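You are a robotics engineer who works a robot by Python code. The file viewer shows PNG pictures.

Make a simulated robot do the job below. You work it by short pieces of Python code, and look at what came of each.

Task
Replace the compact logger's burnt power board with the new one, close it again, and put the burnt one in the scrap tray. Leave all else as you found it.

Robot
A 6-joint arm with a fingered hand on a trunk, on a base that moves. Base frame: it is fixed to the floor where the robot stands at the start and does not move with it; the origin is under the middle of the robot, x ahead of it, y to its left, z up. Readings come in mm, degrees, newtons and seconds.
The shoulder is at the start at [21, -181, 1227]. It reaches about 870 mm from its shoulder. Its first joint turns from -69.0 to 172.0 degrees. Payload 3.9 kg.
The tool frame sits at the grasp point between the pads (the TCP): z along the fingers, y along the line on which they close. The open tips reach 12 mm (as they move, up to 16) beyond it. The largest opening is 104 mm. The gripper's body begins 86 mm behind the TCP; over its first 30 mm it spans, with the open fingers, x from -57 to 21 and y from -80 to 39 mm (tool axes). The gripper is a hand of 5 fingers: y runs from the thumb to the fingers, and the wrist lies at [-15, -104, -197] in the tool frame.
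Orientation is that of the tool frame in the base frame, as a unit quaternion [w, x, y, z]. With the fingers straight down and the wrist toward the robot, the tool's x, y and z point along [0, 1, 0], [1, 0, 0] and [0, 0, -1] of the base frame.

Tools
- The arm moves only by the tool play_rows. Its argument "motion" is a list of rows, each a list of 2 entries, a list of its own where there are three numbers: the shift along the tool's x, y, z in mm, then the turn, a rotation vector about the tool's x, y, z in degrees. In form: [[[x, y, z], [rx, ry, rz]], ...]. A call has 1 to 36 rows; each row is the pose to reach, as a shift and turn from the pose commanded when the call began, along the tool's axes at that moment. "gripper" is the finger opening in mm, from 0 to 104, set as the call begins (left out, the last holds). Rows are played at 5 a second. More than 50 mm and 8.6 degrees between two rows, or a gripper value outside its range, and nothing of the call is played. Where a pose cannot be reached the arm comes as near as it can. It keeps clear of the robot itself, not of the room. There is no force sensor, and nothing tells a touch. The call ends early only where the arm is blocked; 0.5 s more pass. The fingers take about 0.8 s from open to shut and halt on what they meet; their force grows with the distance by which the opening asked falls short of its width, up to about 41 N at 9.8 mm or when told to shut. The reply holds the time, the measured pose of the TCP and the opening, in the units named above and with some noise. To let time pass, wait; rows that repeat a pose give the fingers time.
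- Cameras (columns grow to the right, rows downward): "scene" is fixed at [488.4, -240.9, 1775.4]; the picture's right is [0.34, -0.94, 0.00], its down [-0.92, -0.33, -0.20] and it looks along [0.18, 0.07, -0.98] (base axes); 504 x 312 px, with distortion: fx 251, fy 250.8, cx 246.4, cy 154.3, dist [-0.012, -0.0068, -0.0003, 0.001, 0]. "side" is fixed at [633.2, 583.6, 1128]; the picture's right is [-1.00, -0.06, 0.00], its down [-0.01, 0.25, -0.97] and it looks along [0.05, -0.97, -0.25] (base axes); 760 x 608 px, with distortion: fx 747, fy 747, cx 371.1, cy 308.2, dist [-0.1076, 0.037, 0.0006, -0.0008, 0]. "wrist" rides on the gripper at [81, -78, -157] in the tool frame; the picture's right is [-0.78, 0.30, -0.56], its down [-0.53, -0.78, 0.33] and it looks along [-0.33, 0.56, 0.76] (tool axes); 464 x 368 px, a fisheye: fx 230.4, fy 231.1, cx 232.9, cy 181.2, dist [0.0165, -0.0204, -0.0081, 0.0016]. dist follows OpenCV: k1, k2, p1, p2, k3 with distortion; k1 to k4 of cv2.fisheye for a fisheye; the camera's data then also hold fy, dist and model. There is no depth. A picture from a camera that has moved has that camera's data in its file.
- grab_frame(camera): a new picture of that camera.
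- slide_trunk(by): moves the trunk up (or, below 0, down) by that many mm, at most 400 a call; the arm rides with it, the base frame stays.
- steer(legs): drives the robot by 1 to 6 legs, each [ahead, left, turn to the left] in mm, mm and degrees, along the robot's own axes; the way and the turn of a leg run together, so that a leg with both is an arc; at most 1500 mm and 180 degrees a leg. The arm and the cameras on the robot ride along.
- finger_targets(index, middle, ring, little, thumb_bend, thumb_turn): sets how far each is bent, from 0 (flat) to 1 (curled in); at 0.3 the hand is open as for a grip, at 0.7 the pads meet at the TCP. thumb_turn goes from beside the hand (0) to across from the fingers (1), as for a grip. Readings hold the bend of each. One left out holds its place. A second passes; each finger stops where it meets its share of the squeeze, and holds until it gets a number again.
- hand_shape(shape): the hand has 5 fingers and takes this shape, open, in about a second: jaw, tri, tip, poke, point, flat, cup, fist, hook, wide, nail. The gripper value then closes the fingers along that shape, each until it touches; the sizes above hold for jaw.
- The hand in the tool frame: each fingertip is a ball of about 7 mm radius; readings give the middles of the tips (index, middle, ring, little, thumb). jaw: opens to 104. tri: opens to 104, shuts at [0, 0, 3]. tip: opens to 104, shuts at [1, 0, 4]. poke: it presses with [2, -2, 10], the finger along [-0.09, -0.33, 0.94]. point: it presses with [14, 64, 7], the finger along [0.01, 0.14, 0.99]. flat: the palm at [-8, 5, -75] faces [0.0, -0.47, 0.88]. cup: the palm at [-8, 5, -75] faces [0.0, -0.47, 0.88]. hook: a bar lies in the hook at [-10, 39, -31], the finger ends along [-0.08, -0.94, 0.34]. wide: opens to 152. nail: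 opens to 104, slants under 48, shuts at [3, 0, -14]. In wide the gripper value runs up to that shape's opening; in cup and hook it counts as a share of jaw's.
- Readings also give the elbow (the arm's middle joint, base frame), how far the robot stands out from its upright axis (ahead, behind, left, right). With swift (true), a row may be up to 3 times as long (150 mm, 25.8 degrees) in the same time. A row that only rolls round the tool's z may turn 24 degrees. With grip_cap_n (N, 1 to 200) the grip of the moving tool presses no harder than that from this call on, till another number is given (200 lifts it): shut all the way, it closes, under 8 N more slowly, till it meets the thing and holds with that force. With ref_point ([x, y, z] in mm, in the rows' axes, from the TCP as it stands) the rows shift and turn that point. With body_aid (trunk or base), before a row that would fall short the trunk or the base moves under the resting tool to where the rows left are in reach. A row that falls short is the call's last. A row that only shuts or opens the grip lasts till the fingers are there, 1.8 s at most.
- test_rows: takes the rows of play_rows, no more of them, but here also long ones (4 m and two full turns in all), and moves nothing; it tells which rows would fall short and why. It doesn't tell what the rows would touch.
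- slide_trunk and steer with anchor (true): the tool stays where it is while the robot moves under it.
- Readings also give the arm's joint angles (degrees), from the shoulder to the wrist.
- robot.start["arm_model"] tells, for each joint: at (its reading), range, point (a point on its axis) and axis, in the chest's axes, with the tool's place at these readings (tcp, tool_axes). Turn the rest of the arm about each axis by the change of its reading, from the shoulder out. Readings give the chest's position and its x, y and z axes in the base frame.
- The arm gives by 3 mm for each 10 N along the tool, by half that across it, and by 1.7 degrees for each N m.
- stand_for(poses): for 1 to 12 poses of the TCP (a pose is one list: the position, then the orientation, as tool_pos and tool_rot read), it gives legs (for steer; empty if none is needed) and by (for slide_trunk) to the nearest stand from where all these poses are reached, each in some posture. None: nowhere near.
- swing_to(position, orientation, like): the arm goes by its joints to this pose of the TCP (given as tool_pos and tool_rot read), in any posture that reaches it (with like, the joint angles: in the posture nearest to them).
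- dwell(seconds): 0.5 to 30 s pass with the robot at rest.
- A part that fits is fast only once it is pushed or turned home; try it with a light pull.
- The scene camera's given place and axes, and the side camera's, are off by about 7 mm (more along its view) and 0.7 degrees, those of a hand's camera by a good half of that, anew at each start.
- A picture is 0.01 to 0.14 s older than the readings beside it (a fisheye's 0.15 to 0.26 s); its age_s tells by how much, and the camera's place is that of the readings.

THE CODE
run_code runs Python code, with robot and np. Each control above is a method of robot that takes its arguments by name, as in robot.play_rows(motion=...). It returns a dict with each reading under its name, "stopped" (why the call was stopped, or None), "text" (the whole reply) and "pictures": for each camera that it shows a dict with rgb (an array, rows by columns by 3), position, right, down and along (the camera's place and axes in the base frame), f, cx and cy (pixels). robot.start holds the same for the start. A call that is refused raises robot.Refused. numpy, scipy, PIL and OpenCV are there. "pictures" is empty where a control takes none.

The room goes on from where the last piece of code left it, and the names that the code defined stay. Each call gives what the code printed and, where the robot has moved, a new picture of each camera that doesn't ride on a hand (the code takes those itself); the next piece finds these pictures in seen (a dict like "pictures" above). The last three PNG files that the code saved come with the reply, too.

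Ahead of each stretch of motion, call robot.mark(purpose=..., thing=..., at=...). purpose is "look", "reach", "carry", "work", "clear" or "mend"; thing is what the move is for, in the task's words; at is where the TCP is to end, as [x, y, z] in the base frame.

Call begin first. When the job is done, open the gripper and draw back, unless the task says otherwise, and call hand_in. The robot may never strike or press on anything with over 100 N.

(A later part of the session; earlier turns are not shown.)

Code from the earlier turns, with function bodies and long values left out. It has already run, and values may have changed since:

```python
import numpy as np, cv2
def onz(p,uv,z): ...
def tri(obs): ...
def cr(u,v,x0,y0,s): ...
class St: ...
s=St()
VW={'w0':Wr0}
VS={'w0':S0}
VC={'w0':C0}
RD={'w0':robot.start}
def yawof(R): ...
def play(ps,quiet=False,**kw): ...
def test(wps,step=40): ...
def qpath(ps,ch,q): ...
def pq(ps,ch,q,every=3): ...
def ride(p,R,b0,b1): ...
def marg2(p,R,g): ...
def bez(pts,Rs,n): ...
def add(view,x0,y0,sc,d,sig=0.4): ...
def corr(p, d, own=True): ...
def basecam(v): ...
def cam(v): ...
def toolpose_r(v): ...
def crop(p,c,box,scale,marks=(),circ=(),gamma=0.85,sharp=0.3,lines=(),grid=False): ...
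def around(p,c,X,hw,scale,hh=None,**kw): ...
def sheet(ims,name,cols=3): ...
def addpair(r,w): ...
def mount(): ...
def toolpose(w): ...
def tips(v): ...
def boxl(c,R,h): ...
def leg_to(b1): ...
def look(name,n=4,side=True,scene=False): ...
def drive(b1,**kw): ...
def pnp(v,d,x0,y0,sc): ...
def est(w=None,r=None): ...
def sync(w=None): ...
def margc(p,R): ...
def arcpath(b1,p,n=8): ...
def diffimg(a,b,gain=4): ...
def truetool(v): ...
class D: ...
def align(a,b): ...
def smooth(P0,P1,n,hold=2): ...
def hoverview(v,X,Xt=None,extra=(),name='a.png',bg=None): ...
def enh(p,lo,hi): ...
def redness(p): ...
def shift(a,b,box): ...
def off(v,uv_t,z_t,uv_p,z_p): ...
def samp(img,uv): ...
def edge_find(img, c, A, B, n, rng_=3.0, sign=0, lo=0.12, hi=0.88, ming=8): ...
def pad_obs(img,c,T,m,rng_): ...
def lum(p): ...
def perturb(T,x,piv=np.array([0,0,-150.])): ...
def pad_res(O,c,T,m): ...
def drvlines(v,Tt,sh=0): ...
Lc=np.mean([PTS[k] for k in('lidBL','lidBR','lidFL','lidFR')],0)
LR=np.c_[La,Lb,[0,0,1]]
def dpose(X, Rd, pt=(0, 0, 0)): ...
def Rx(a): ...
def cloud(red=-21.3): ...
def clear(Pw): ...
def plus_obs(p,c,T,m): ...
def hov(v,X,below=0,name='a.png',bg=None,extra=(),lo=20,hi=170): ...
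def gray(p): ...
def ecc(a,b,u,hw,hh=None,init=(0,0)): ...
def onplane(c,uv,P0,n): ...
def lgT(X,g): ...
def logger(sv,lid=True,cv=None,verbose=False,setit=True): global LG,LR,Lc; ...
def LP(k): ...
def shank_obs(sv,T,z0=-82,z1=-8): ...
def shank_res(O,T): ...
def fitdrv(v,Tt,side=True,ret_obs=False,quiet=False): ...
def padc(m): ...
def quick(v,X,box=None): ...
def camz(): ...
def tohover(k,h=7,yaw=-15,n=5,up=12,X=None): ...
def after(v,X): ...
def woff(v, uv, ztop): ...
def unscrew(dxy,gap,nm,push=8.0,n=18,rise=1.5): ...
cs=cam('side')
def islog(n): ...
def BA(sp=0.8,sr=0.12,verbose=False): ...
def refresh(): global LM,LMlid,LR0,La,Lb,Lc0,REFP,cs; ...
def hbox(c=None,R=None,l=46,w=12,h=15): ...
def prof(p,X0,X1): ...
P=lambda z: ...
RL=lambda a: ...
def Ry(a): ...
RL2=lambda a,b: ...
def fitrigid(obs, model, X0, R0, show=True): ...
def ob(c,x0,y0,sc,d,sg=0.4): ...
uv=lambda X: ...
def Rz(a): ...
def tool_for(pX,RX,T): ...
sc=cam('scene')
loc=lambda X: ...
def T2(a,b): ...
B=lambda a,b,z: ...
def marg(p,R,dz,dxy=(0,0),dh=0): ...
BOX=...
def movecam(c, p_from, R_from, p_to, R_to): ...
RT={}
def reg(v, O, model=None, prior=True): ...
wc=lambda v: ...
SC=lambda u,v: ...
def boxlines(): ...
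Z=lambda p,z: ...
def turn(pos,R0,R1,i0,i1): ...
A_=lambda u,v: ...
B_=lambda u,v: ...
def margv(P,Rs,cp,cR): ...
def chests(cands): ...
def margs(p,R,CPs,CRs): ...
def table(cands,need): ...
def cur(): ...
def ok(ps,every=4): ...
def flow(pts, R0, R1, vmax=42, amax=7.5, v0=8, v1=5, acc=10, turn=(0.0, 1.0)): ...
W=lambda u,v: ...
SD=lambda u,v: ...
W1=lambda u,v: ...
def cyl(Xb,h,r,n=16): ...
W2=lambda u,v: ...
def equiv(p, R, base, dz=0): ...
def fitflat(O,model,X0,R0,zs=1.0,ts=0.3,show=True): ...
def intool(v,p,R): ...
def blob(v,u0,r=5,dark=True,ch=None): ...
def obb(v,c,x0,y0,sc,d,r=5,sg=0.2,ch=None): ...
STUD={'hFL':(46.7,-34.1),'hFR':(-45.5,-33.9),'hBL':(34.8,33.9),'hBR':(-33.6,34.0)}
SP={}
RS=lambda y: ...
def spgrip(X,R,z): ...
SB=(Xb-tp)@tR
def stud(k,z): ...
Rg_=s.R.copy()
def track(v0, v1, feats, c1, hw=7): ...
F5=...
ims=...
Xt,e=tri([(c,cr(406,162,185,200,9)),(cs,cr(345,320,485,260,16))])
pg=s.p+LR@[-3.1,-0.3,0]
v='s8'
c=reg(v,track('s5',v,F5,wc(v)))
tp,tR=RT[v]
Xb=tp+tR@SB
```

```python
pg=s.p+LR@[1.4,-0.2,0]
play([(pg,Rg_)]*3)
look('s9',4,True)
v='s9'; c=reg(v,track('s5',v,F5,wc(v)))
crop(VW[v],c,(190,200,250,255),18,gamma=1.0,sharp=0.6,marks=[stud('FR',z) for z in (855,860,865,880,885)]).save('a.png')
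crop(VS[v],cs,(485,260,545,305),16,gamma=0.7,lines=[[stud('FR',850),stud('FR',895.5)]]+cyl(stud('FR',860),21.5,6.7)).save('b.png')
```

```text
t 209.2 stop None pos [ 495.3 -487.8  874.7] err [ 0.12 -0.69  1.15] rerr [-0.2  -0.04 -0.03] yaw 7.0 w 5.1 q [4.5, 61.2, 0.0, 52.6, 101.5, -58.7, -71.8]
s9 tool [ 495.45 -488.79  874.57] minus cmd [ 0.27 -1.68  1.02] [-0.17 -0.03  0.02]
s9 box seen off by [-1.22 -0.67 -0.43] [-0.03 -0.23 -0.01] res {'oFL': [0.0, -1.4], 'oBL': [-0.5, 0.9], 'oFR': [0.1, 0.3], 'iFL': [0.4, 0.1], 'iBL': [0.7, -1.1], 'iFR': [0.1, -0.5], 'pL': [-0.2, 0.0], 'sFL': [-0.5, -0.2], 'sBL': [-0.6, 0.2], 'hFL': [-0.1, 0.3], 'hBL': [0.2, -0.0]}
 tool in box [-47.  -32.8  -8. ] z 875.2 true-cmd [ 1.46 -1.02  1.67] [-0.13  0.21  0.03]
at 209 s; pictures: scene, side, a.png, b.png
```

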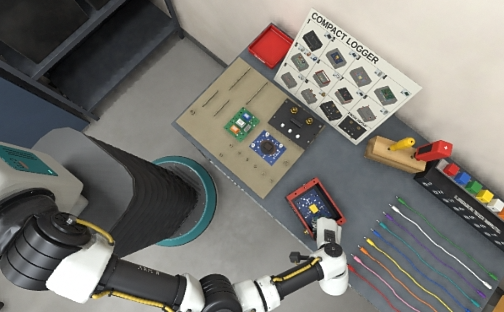

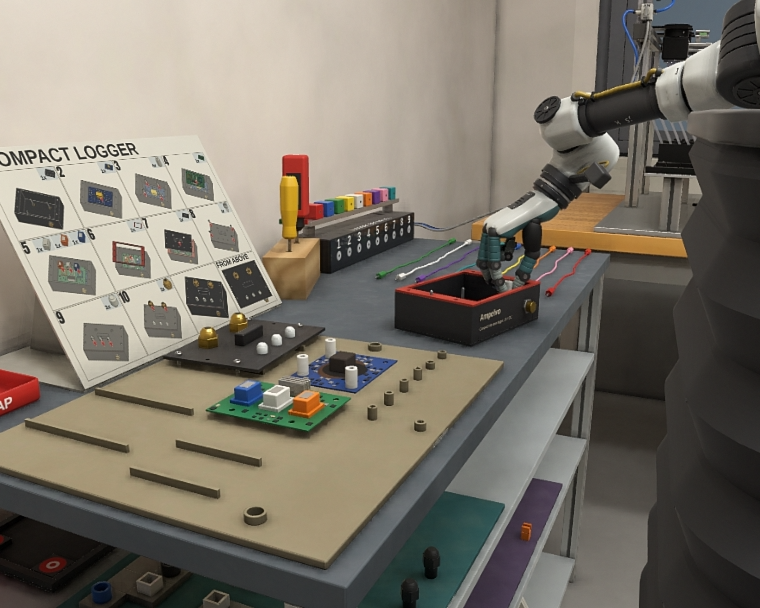

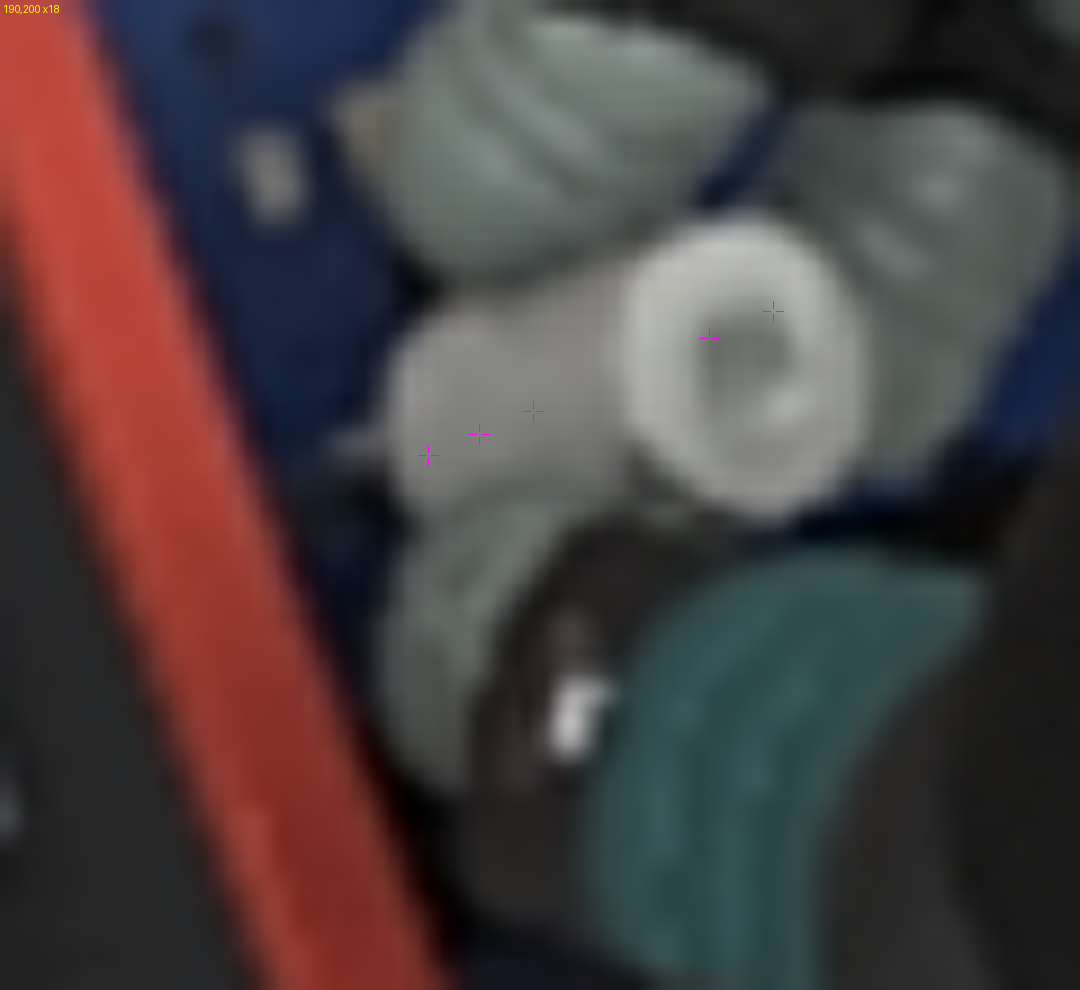

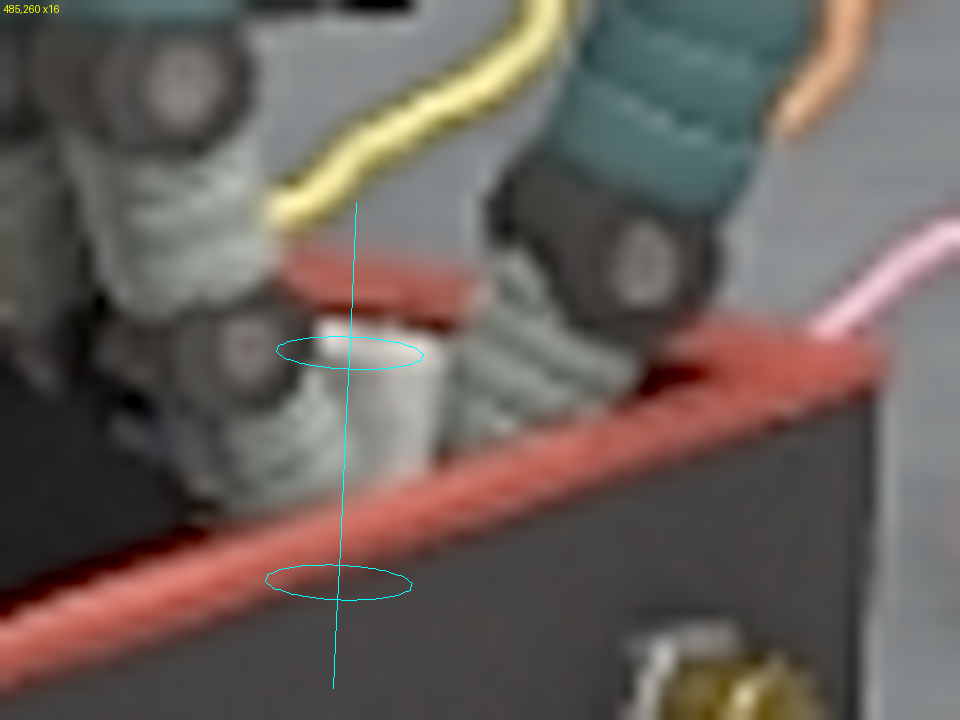

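```python
robot.mark(purpose='clear',thing='spacer',at=pg.round(1).tolist())
play([(pg,Rg_)]*2,gripper=14)
print(s.last['fingertips'])
look('s10',4,True)
v='s10'; c=reg(v,track('s5',v,F5,wc(v)))
crop(VW[v],c,(175,195,255,265),14,gamma=0.8,sharp=0.6,marks=[stud('FR',z) for z in (833,854.8,865)]).save('a.png')
crop(VS[v],cs,(485,260,545,305),16,gamma=0.7,lines=[[stud('FR',850),stud('FR',895.5)]]).save('b.png')
```

```text
t 210.4 stop None pos [ 495.3 -487.9  874.8] err [ 0.12 -0.79  1.25] rerr [-0.2  -0.04 -0.03] yaw 7.0 w 13.3 q [4.5, 61.2, 0.0, 52.6, 101.5, -58.7, -71.8]
[[9.2, 14.0, 3.4], [-9.4, 14.1, 3.5], [-24.8, -7.1, -55.8], [-36.6, -7.1, -62.1], [0.2, -14.3, 3.1]]
s10 tool [ 495.33 -488.78  874.67] minus cmd [ 0.15 -1.67  1.11] [-0.18 -0.01  0.03]
s10 box seen off by [-1.1  -0.61 -0.61] [-0.09 -0.16 -0.01] res {'oFL': [0.1, -1.3], 'oBL': [-0.7, 1.0], 'oFR': [0.1, 0.1], 'iFL': [0.4, 0.1], 'iBL': [0.6, -1.0], 'pL': [-0.3, -0.0], 'sFL': [-0.6, -0.2], 'sBL': [-0.4, -0.0], 'hFL': [0.0, 0.3], 'hBL': [0.1, -0.0]}
 tool in box [-47.1 -33.   -7.8] z 875.4 true-cmd [ 1.23 -1.06  1.86] [-0.08  0.15  0.04]
at 210 s; pictures: scene, side, a.png, b.png
```

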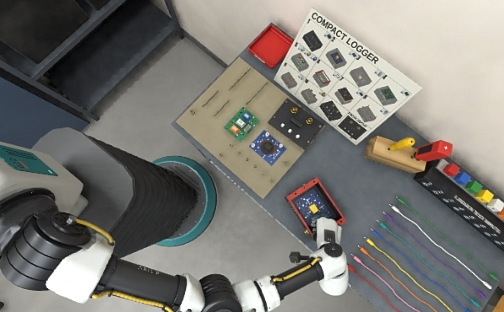

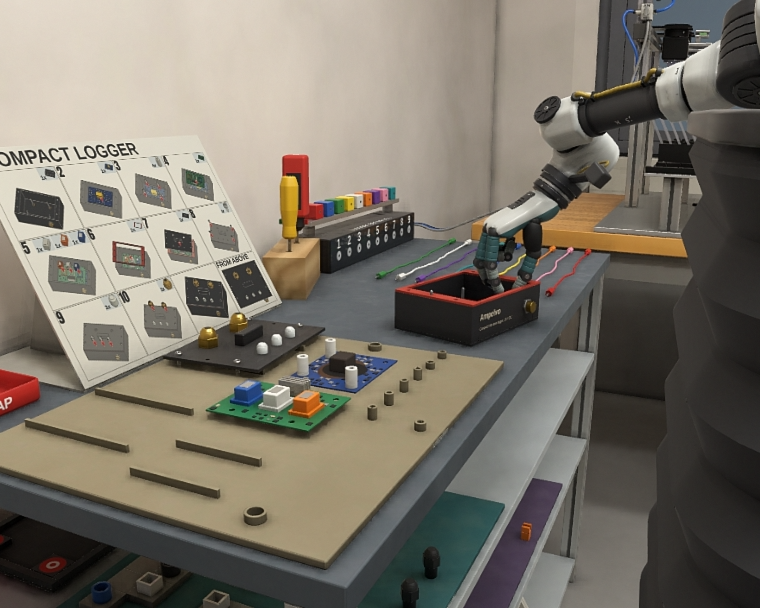

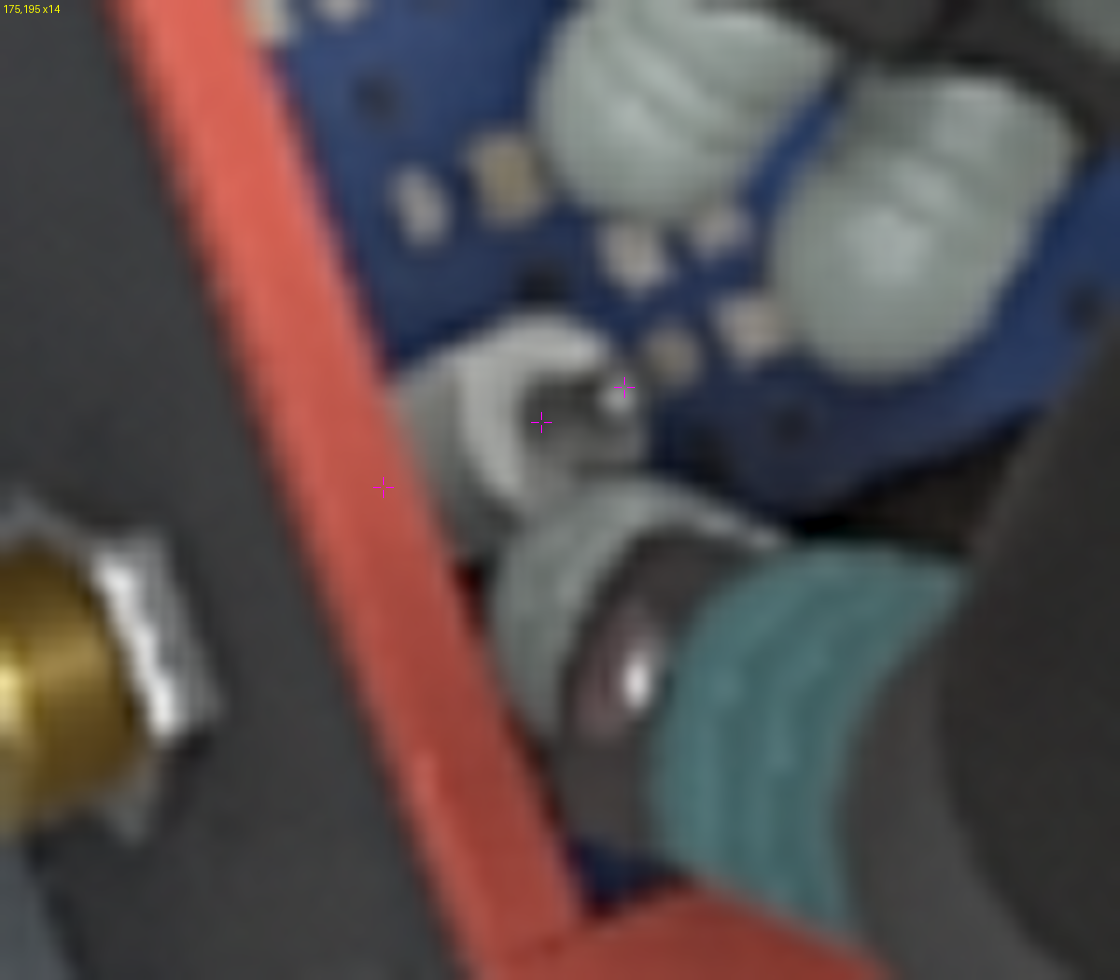

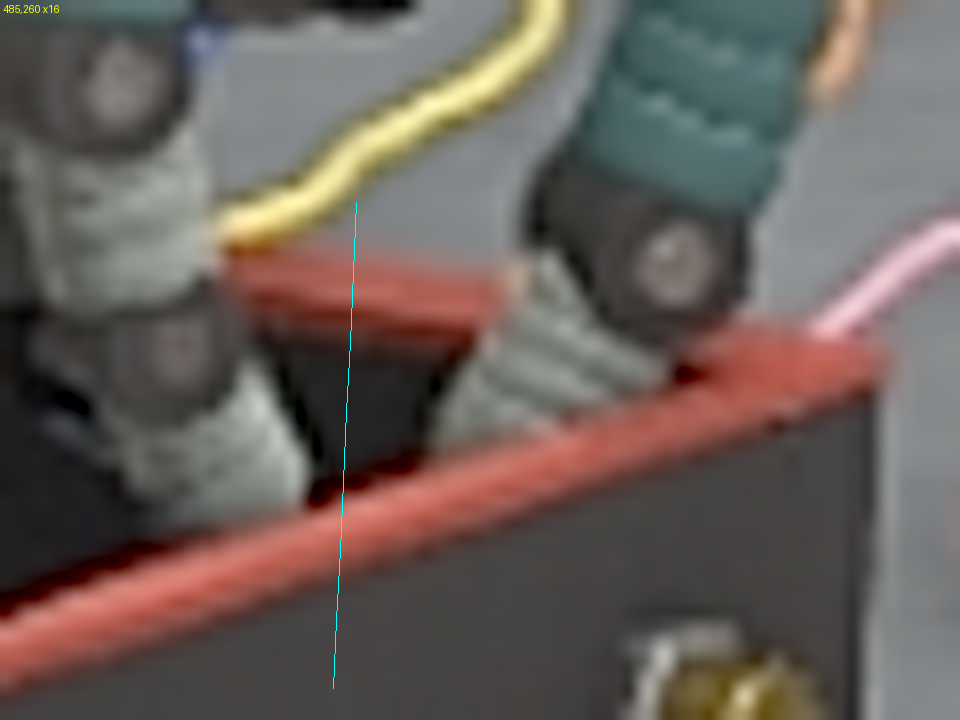

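```python
def tospacer(k,yaw,name,dz=0):
    p0=s.p.copy(); R0=s.R.copy(); R1=RS(yaw); pe=spgrip(SP[k],R1,866.5+dz)
    robot.mark(purpose='clear',thing='spacer',at=Z(p0,900).round(1).tolist())
    p1=Z(p0,898); d=(pe-p1)*[1,1,0]; d/=np.linalg.norm(d)
    up=[(Z(p0,p0[2]+8),R0),(p1,R0)]
    ps=flow([p1,p1+[0,0,15],p1+50*d+[0,0,22],pe-30*d+[0,0,42],pe+[0,0,20],pe],R0,R1,v0=16,v1=6,turn=(0.03,0.92))
    if not ok(up+ps): return
    play(up)
    robot.mark(purpose='reach',thing='spacer',at=Z(pe,850).round(1).tolist())
    play(ps+[ps[-1]]*2,gripper=28)
    look(name,4,True,True); v=name; T=tips(v); tp,tR=toolpose(v); Xt=Z(tp+tR@[-0.4,2.2,0],852.3)
    crop(VW[v],wc(v),(185,180,265,260),12,gamma=0.9,lines=cyl(Xt-[0,0,21.8],21.8,6.7)).save('a.png')
    around(VS[v],cs,SP[k],40,12,36,gamma=0.8,circ=[(t,7) for t in T[[0,1,4]]],lines=cyl(Xt-[0,0,21.8],21.8,6.7)).save('b.png')
    around(VC[v],sc,Lc+[0,0,-25],32,14,32,gamma=0.7).save('c.png')
tospacer('FL',-45,'t1')
```

```text
min margin 24 end q [  1.   1.  99. -18. -66.  31.] max dq 30.0 every row is in reach
t 211.2 stop None pos [ 495.3 -487.7  899.9] err [ 0.12 -0.59  1.9 ] rerr [-0.28 -0.13 -0.03] yaw 7.0 w 13.3 q [-0.5, 65.4, 0.0, 58.5, 105.3, -56.6, -67.9]
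t 215.1 stop None pos [ 694.6 -185.2  866. ] err [-2.49 -2.18 -0.5 ] rerr [-0.18 -0.12  0.03] yaw -45.0 w 26.6 q [0.5, 1.4, 0.0, 99.3, -18.1, -65.5, 31.3]
t1 tool [ 694.03 -185.42  866.62] minus cmd [-3.06 -2.4   0.12] [-0.19 -0.22 -0.05]
crop 311 331 12
crop 282 176 14
at 215 s; pictures: scene, side, a.png, b.png, c.png
```

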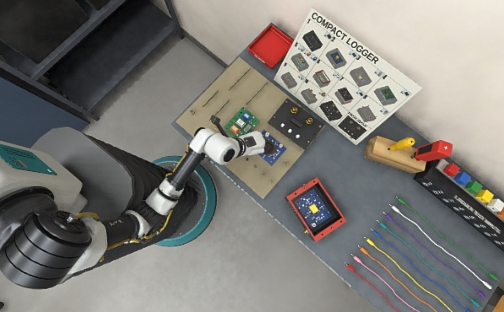

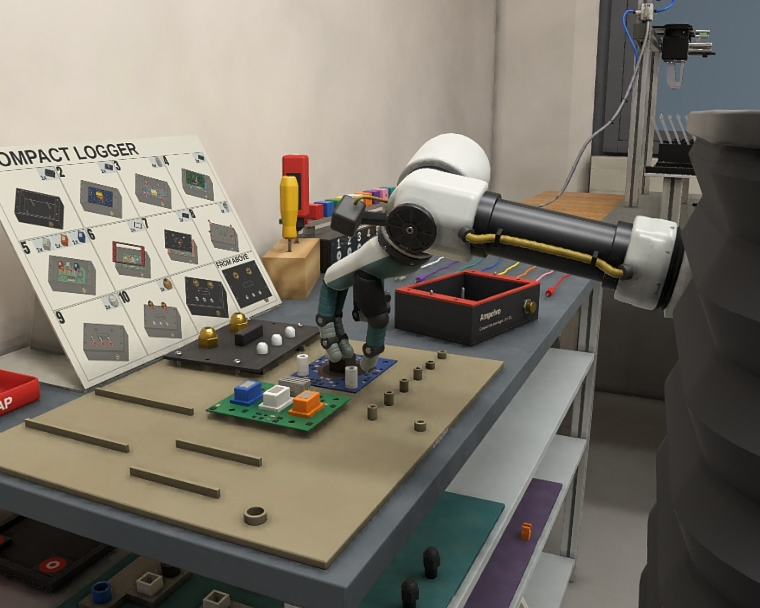

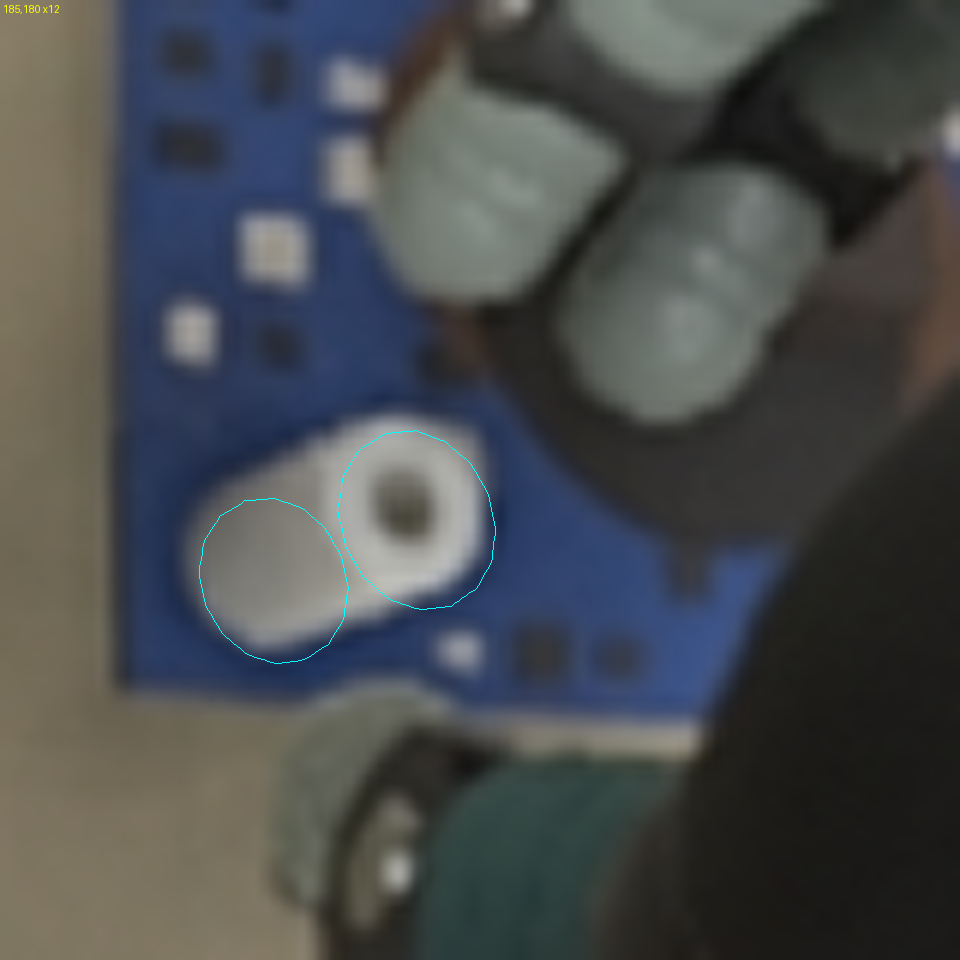

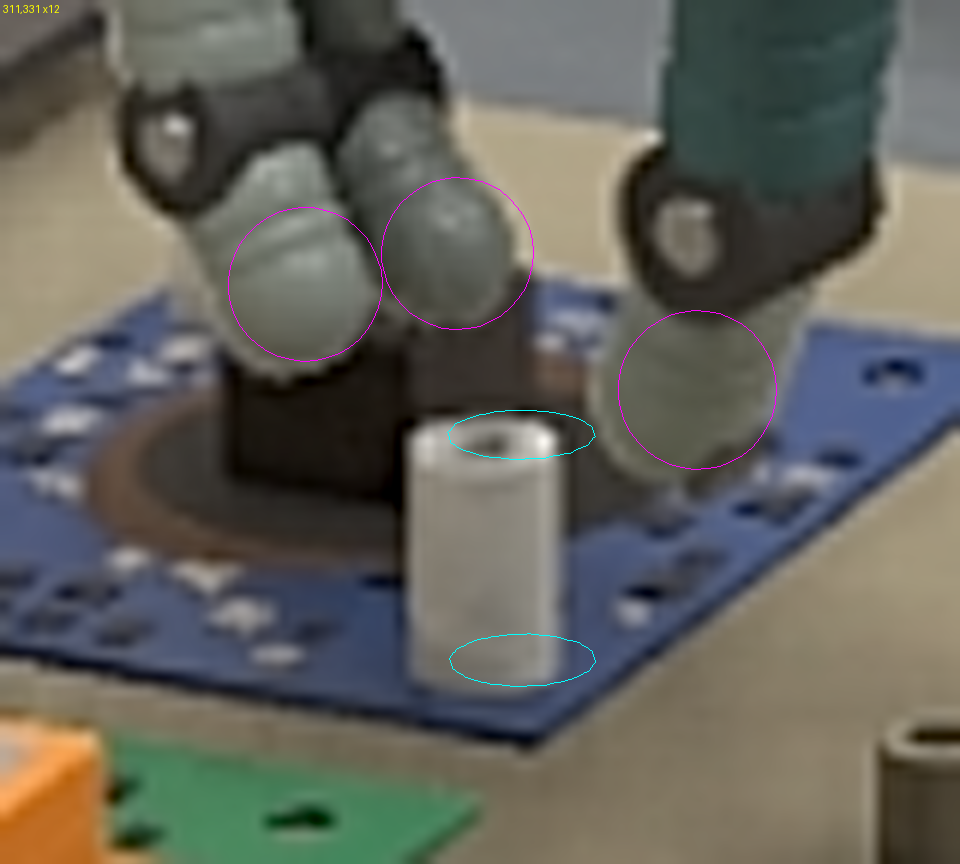

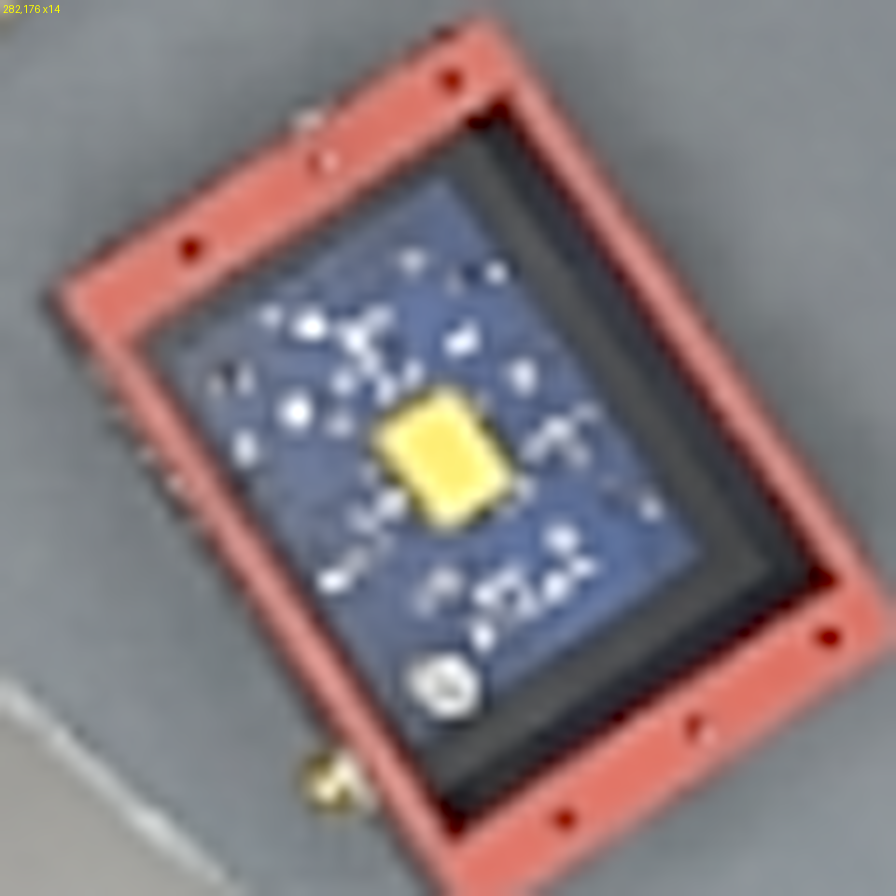

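```python
def grabspacer(v,u,name,extra=(0,0,0)):
    c=wc(v); tp,tR=toolpose(v); X=onz(c,u,852.0)[0]; o=(X-tp)@tR; print('spacer in tool',o.round(1))
    R=s.R.copy(); pg=s.p+(X-(tp+tR@[-0.4,2.0,0]))*[1,1,0]+extra; z0=s.p[2]; pg[2]=z0-(0.5*(tp[2]+RD[v]['tool_pos'][2])-849.0)
    robot.mark(purpose='reach',thing='spacer',at=pg.round(1).tolist())
    play([(Z(pg,z),R) for z in (z0-6,z0-13,pg[2],pg[2])])
    look(name+'a',2,True)
    play([(pg,R)]*4,gripper=8,grip_cap_n=5)
    robot.mark(purpose='carry',thing='spacer',at=(pg+[0,0,26]).round(1).tolist())
    play([(pg+[0,0,d],R) for d in (5,14,26)])
    print(s.last['fingertips'])
    look(name,4,True)
    c=wc(name); tp,tR=toolpose(name); Xt=tp+tR@[0,0.6,-1.7]
    sheet([crop(VW[name+'a'],None,(195,185,260,260),10,gamma=0.9),crop(VW[name],c,(195,185,260,260),10,gamma=0.9,lines=cyl(Xt-[0,0,21.5],21.5,6.7))],'a.png',2)
    around(VS[name],cs,Xt,27,16,30,gamma=0.8,lines=cyl(Xt-[0,0,21.5],21.5,6.7)).save('b.png')
grabspacer('t1',cr(400,505,185,180,12),'t2',extra=(0.4,0,0))
```

```text
spacer in tool [ 1.2  2.  14.7]
t 216.1 stop None pos [ 699.8 -185.2  849.4] err [ 0.72 -2.87  0.21] rerr [-0.14 -0.22  0.03] yaw -45.0 w 26.6 q [0.8, 1.1, 0.0, 95.5, -18.9, -62.1, 32.5]
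t2a tool [ 698.55 -183.27  849.79] minus cmd [-0.53 -0.94  0.6 ] [-0.13 -0.28 -0.08]
t 218.3 stop None pos [ 699.3 -184.9  849.5] err [ 0.22 -2.57  0.31] rerr [-0.14 -0.22  0.03] yaw -45.0 w 6.4 q [0.7, 1.1, 0.0, 95.6, -18.9, -62.1, 32.5]
t 219.4 stop None pos [ 697.9 -184.9  873.3] err [-1.18 -2.57 -1.89] rerr [-0.14 -0.22  0.03] yaw -45.0 w 4.5 q [1.2, 1.4, 0.0, 99.9, -18.0, -66.7, 30.9]
[[9.2, 8.7, 3.6], [-8.7, 8.6, 3.6], [-25.4, -5.7, -57.3], [-37.1, -7.8, -63.4], [-1.1, -12.3, 3.8]]
t2 tool [ 697.16 -184.98  874.01] minus cmd [-1.92 -2.66 -1.17] [-0.1  -0.21 -0.07]
crop 325 317 16
at 219 s; pictures: scene, side, a.png, b.png
```

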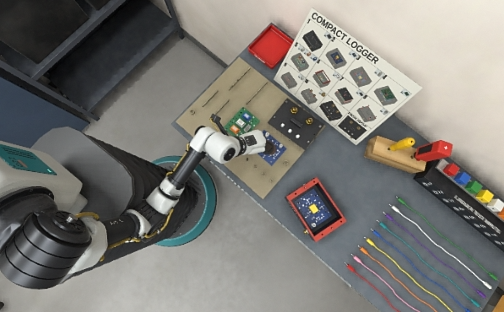

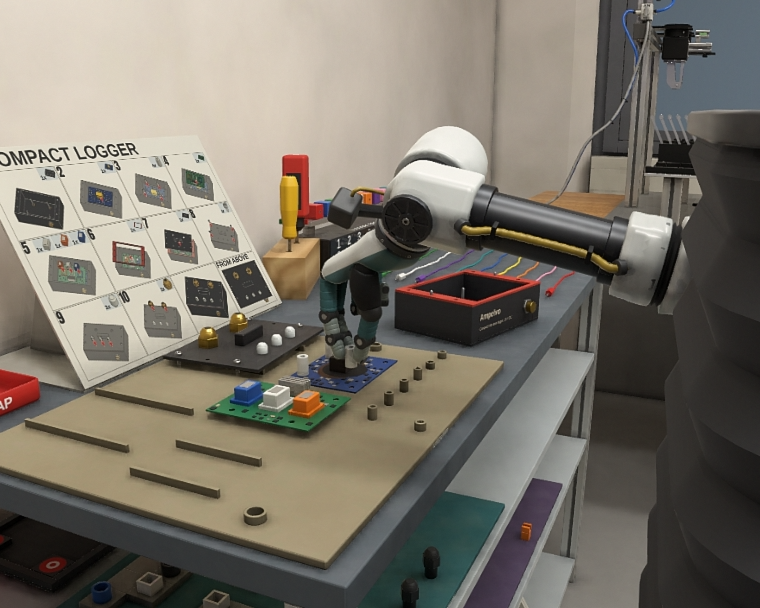

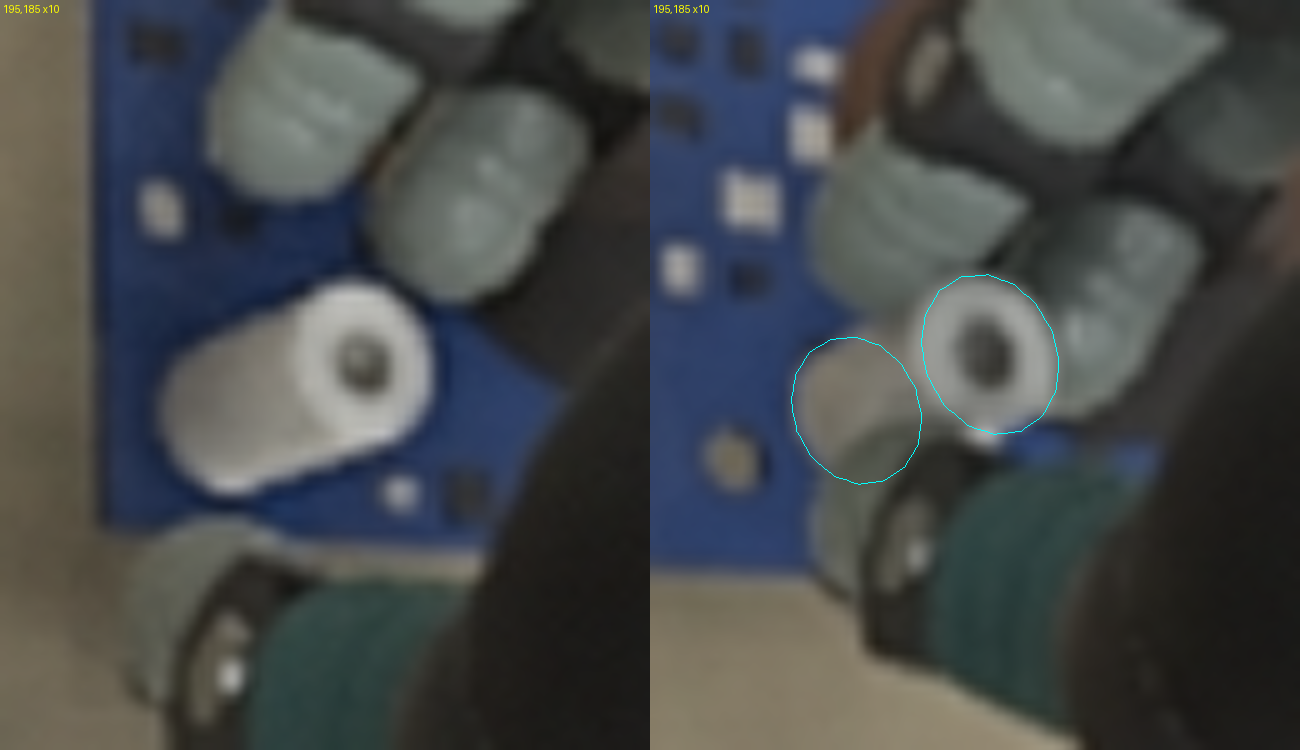

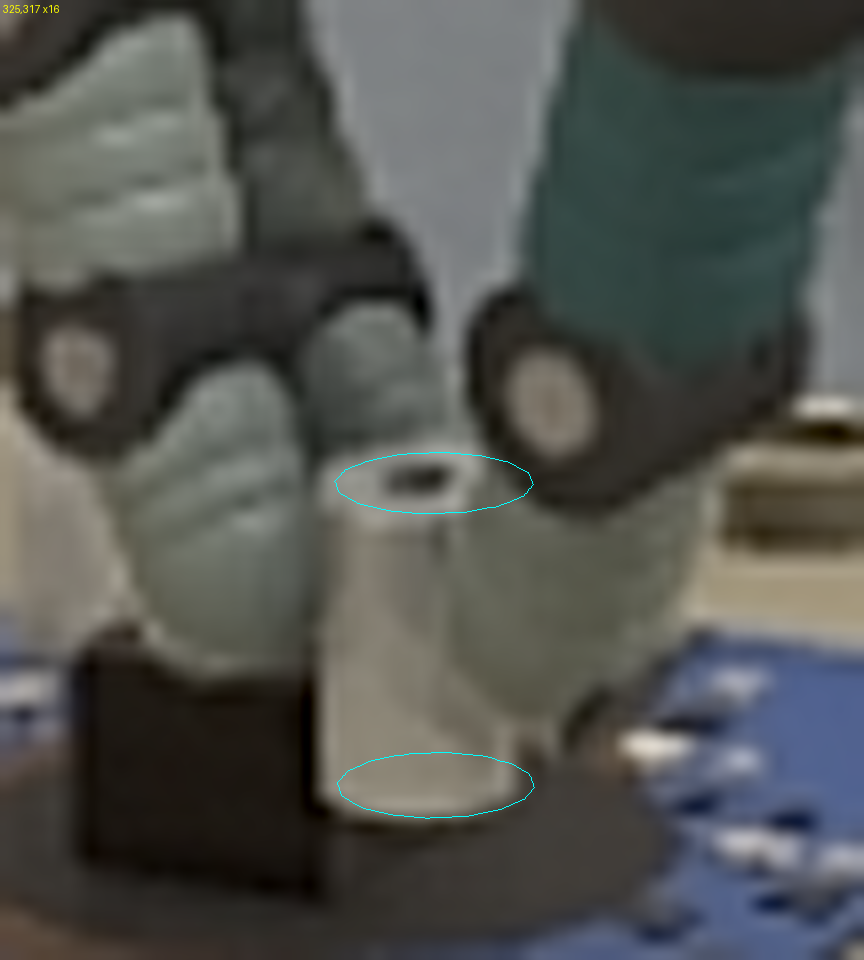

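```python
def tostud(k,yaw,name,SBv,off=(0,0,0)):
    global SB
    SB=np.array(SBv,float); R0=s.R.copy(); R1=Rz(yaw-yawof(R0))@R0
    pe=stud(k,869.0)-R1@SB+off; p0=s.p.copy(); d=(pe-p0)*[1,1,0]; d/=np.linalg.norm(d)
    ps=flow([p0,p0+[0,0,45],p0+50*d+[0,0,65],pe-35*d+[0,0,58],pe+[0,0,42],pe],R0,R1,v0=14,v1=4,turn=(0.05,0.85))
    print([(loc(p)[:2].round(0).tolist(),round(p[2])) for p,R in ps])
    if not ok(ps+[(pe-[0,0,10],R1)]): return
    robot.mark(purpose='carry',thing='spacer',at=(pe-[0,0,9]).round(1).tolist())
    play(ps+[ps[-1]]*2)
    look(name,5,True); v=name; c=wc(v)
    crop(VW[v],c,(70,70,340,340),4.4,gamma=0.65,marks=[Lc+LR@np.array(BOX[k]) for k in BOX]).save('a.png')
    around(VS[v],cs,stud(k,880),28,16,24,gamma=0.7,lines=[[stud(k,850),stud(k,895.5)]]+cyl(stud(k,869),21.5,6.7)).save('b.png')
tostud('FL',-83,'t3',(-0.3,0.3,19.8),off=(0,1,-1))
```

```text
[([314.0, -61.0], 893), ([292.0, -59.0], 912), ([256.0, -55.0], 924), ([215.0, -51.0], 931), ([173.0, -47.0], 934), ([132.0, -43.0], 933), ([97.0, -40.0], 929), ([71.0, -37.0], 921), ([54.0, -36.0], 908), ([49.0, -35.0], 895), ([48.0, -35.0], 888)]
min margin 25 end q [ -5.  37.  89.  -0. -71.  74.] max dq 9.0 every row is in reach
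t 222.2 stop None pos [ 553.7 -411.8  887.2] err [ 0.3  -0.33 -0.58] rerr [ 0.05 -0.1   0.34] yaw -82.7 w 5.9 q [-5.9, 38.8, 0.0, 92.6, 1.0, -73.0, 74.9]
t3 tool [ 552.24 -411.24  886.8 ] minus cmd [-1.15  0.22 -0.98] [ 0.13 -0.16  0.32]
crop 443 270 16
at 222 s; pictures: scene, side, a.png, b.png
```

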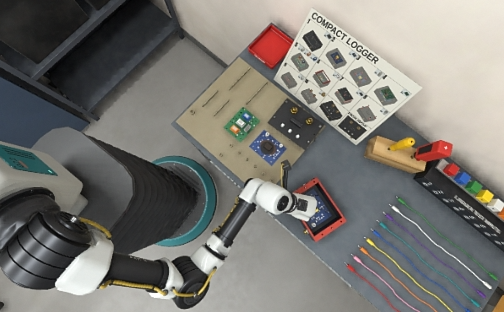

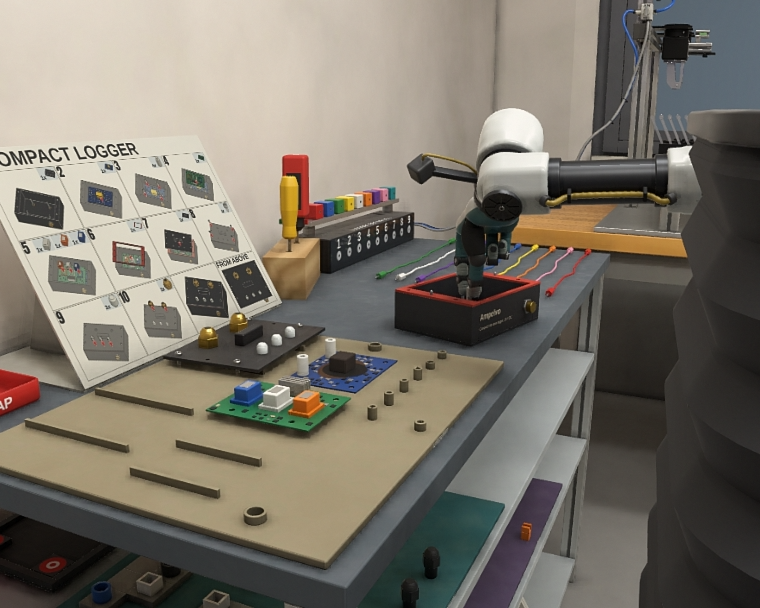

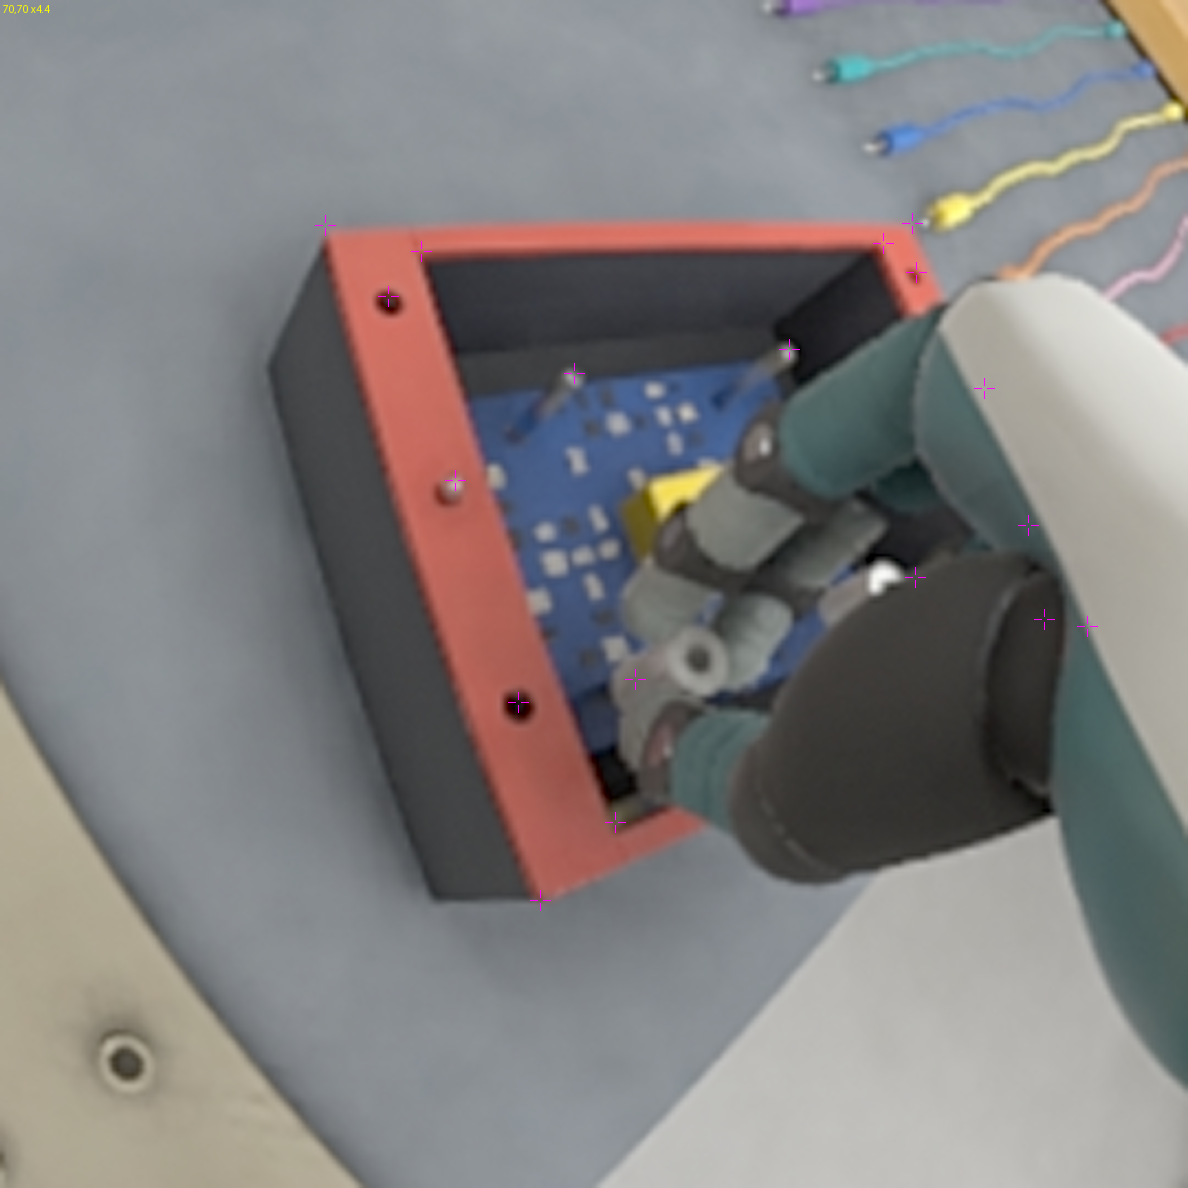

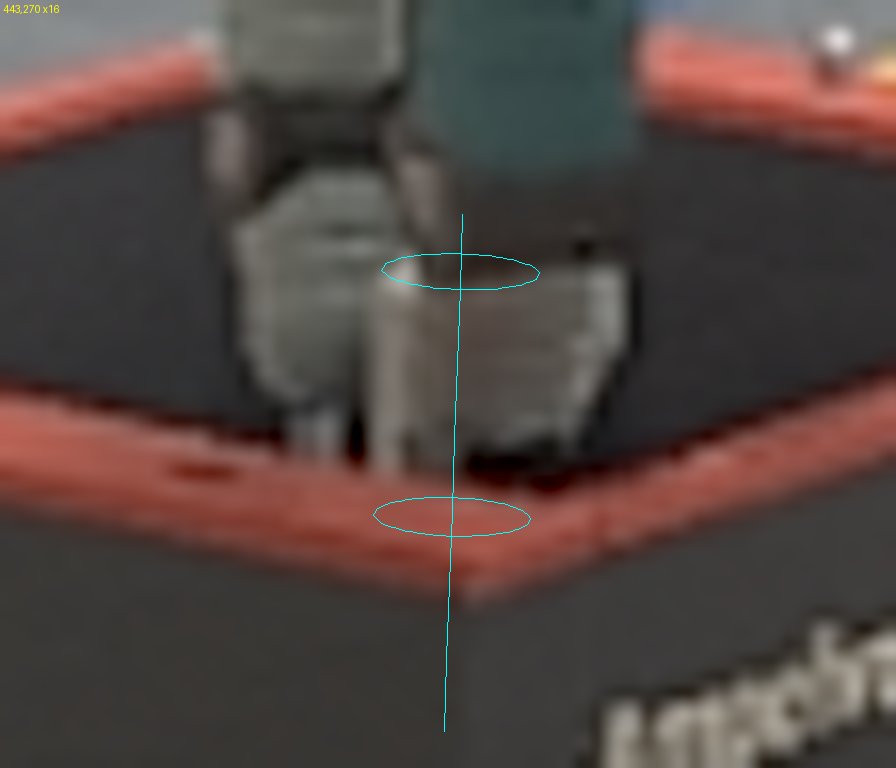

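```python
def studview(v,k,c):
    tp,tR=RT[v]; Xb=tp+tR@SB; print('bottom by hand model',loc(Xb),Xb[2].round(1),'offset',(loc(Xb)[:2]-STUD['h'+k]).round(1))
    ims=[crop(VW[v],c,(190,200,250,255),11,gamma=0.7,sharp=0.5,lines=cyl(Xb,21.5,6.7)+[[stud(k,833),stud(k,865.5)]]),crop(VW[v],c,(190,200,250,255),11,gamma=0.7,sharp=0.5,marks=[stud(k,z) for z in(860,865,881.5,886.5)])]
    sheet(ims,'a.png',2)
    around(VS[v],cs,stud(k,880),22,18,20,gamma=0.7,lines=[[stud(k,850),stud(k,895.5)]]+cyl(stud(k,Xb[2]),21.5,6.7)).save('b.png')
    return Xb
v='t3'; cw=wc(v)
O=ob(cw,70,70,4.4,{'oBL':(326,231),'iBL':(423,254),'oBR':(911,225),'iBR':(879,246),'oFL':(540,902),'iFL':(612,824),'pL':(456,484),'sBL':(573,377),'sBR':(790,351)},0.5)+obb(v,cw,70,70,4.4,{'hBL':(389,301),'hFL':(518,706)},5,0.25,0)
FT=[(o[1],o[2],o[3]) for o in O]
c=reg(v,O); Xb=studview(v,'FL',c)
```

```text
t3 box seen off by [-0.62 -0.22 -1.4 ] [-0.19 -0.08  0.13] res {'oBL': [-0.0, 0.1], 'iBL': [-0.3, 0.8], 'oBR': [0.0, 0.2], 'iBR': [0.6, 0.0], 'oFL': [0.2, 0.1], 'iFL': [0.6, 0.1], 'pL': [0.1, 0.5], 'sBL': [0.2, 0.0], 'sBR': [-0.3, 0.2], 'hBL': [-0.0, -0.3], 'hFL': [-0.1, -0.2]}
 tool in box [ 48.5 -35.8   5.2] z 888.4 true-cmd [-0.39  0.42  0.61] [ 0.32 -0.08  0.19]
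bottom by hand model [ 47.7 -35.3 -14.6] 868.6 offset [ 1.  -1.2]
crop 449 274 18
at 222 s; pictures: a.png, b.png
```

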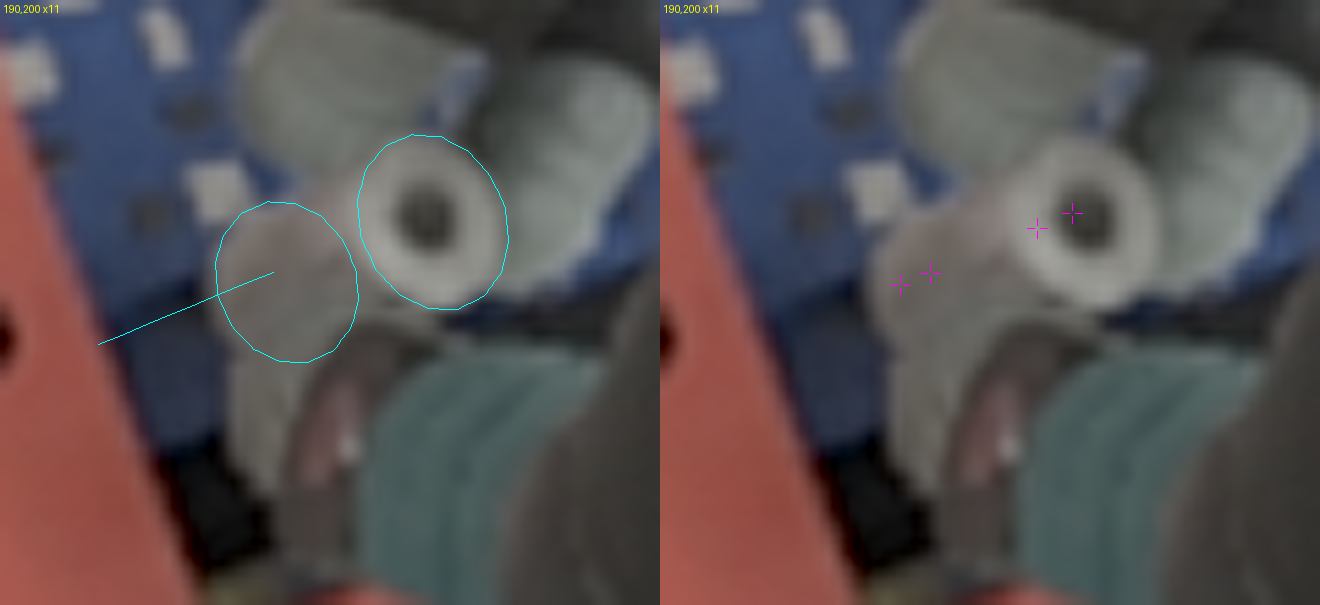

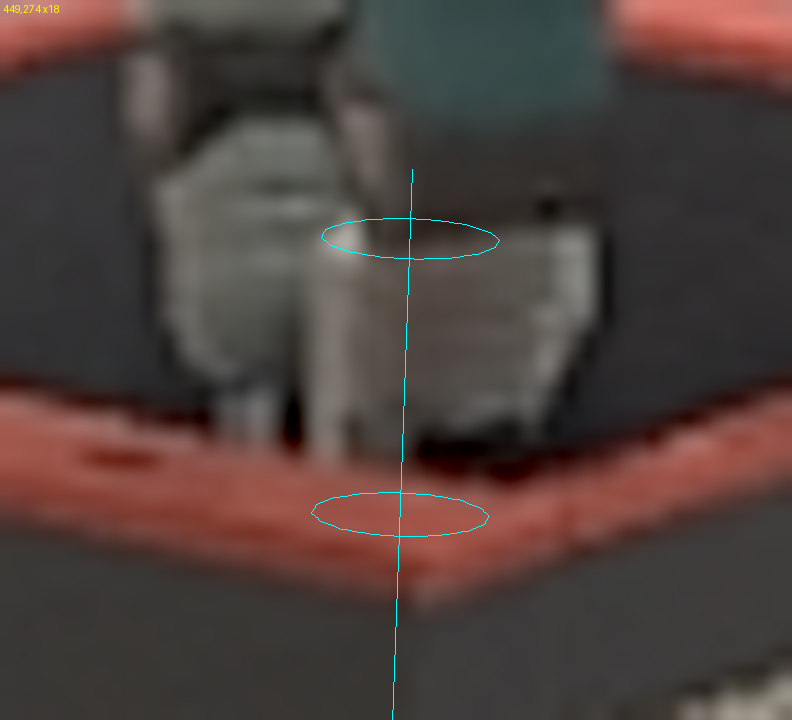

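```python
pg=s.p+LR@[-1.2,0.8,0]; Rg_=s.R.copy()
play([(pg-[0,0,d],Rg_) for d in (0.5,2.5,5,7.5,7.5,7.5)])
look('t4',4,True); v='t4'
c=reg(v,track('t3',v,FT,wc(v))); Xb=studview(v,'FL',c)
```

```text
t 223.4 stop None pos [ 551.1 -414.2  881.2] err [-2.19 -1.3   0.92] rerr [-0.17 -0.23  0.23] yaw -82.8 w 5.9 q [-5.6, 38.3, 0.0, 91.1, 0.5, -71.7, 74.7]
t4 tool [ 552.08 -413.97  881.64] minus cmd [-1.21 -1.07  1.36] [-0.02 -0.24  0.35]
t4 box seen off by [0.14 0.37 0.23] [-0.17 -0.12  0.11] res {'oBL': [0.1, 0.2], 'iBL': [-0.3, 0.8], 'iBR': [0.4, 0.1], 'oFL': [0.2, -0.1], 'iFL': [0.7, 0.3], 'pL': [-0.1, 0.7], 'sBR': [-0.1, 0.4], 'hBL': [-0.0, -0.3], 'hFL': [-0.1, -0.2]}
 tool in box [ 45.3 -34.5  -1.6] z 881.6 true-cmd [-1.24 -1.44  1.3 ] [ 0.15 -0.12  0.24]
bottom by hand model [ 44.5 -34.  -21.4] 861.8 offset [-2.2  0.1]
crop 449 274 18
at 223 s; pictures: scene, side, a.png, b.png
```

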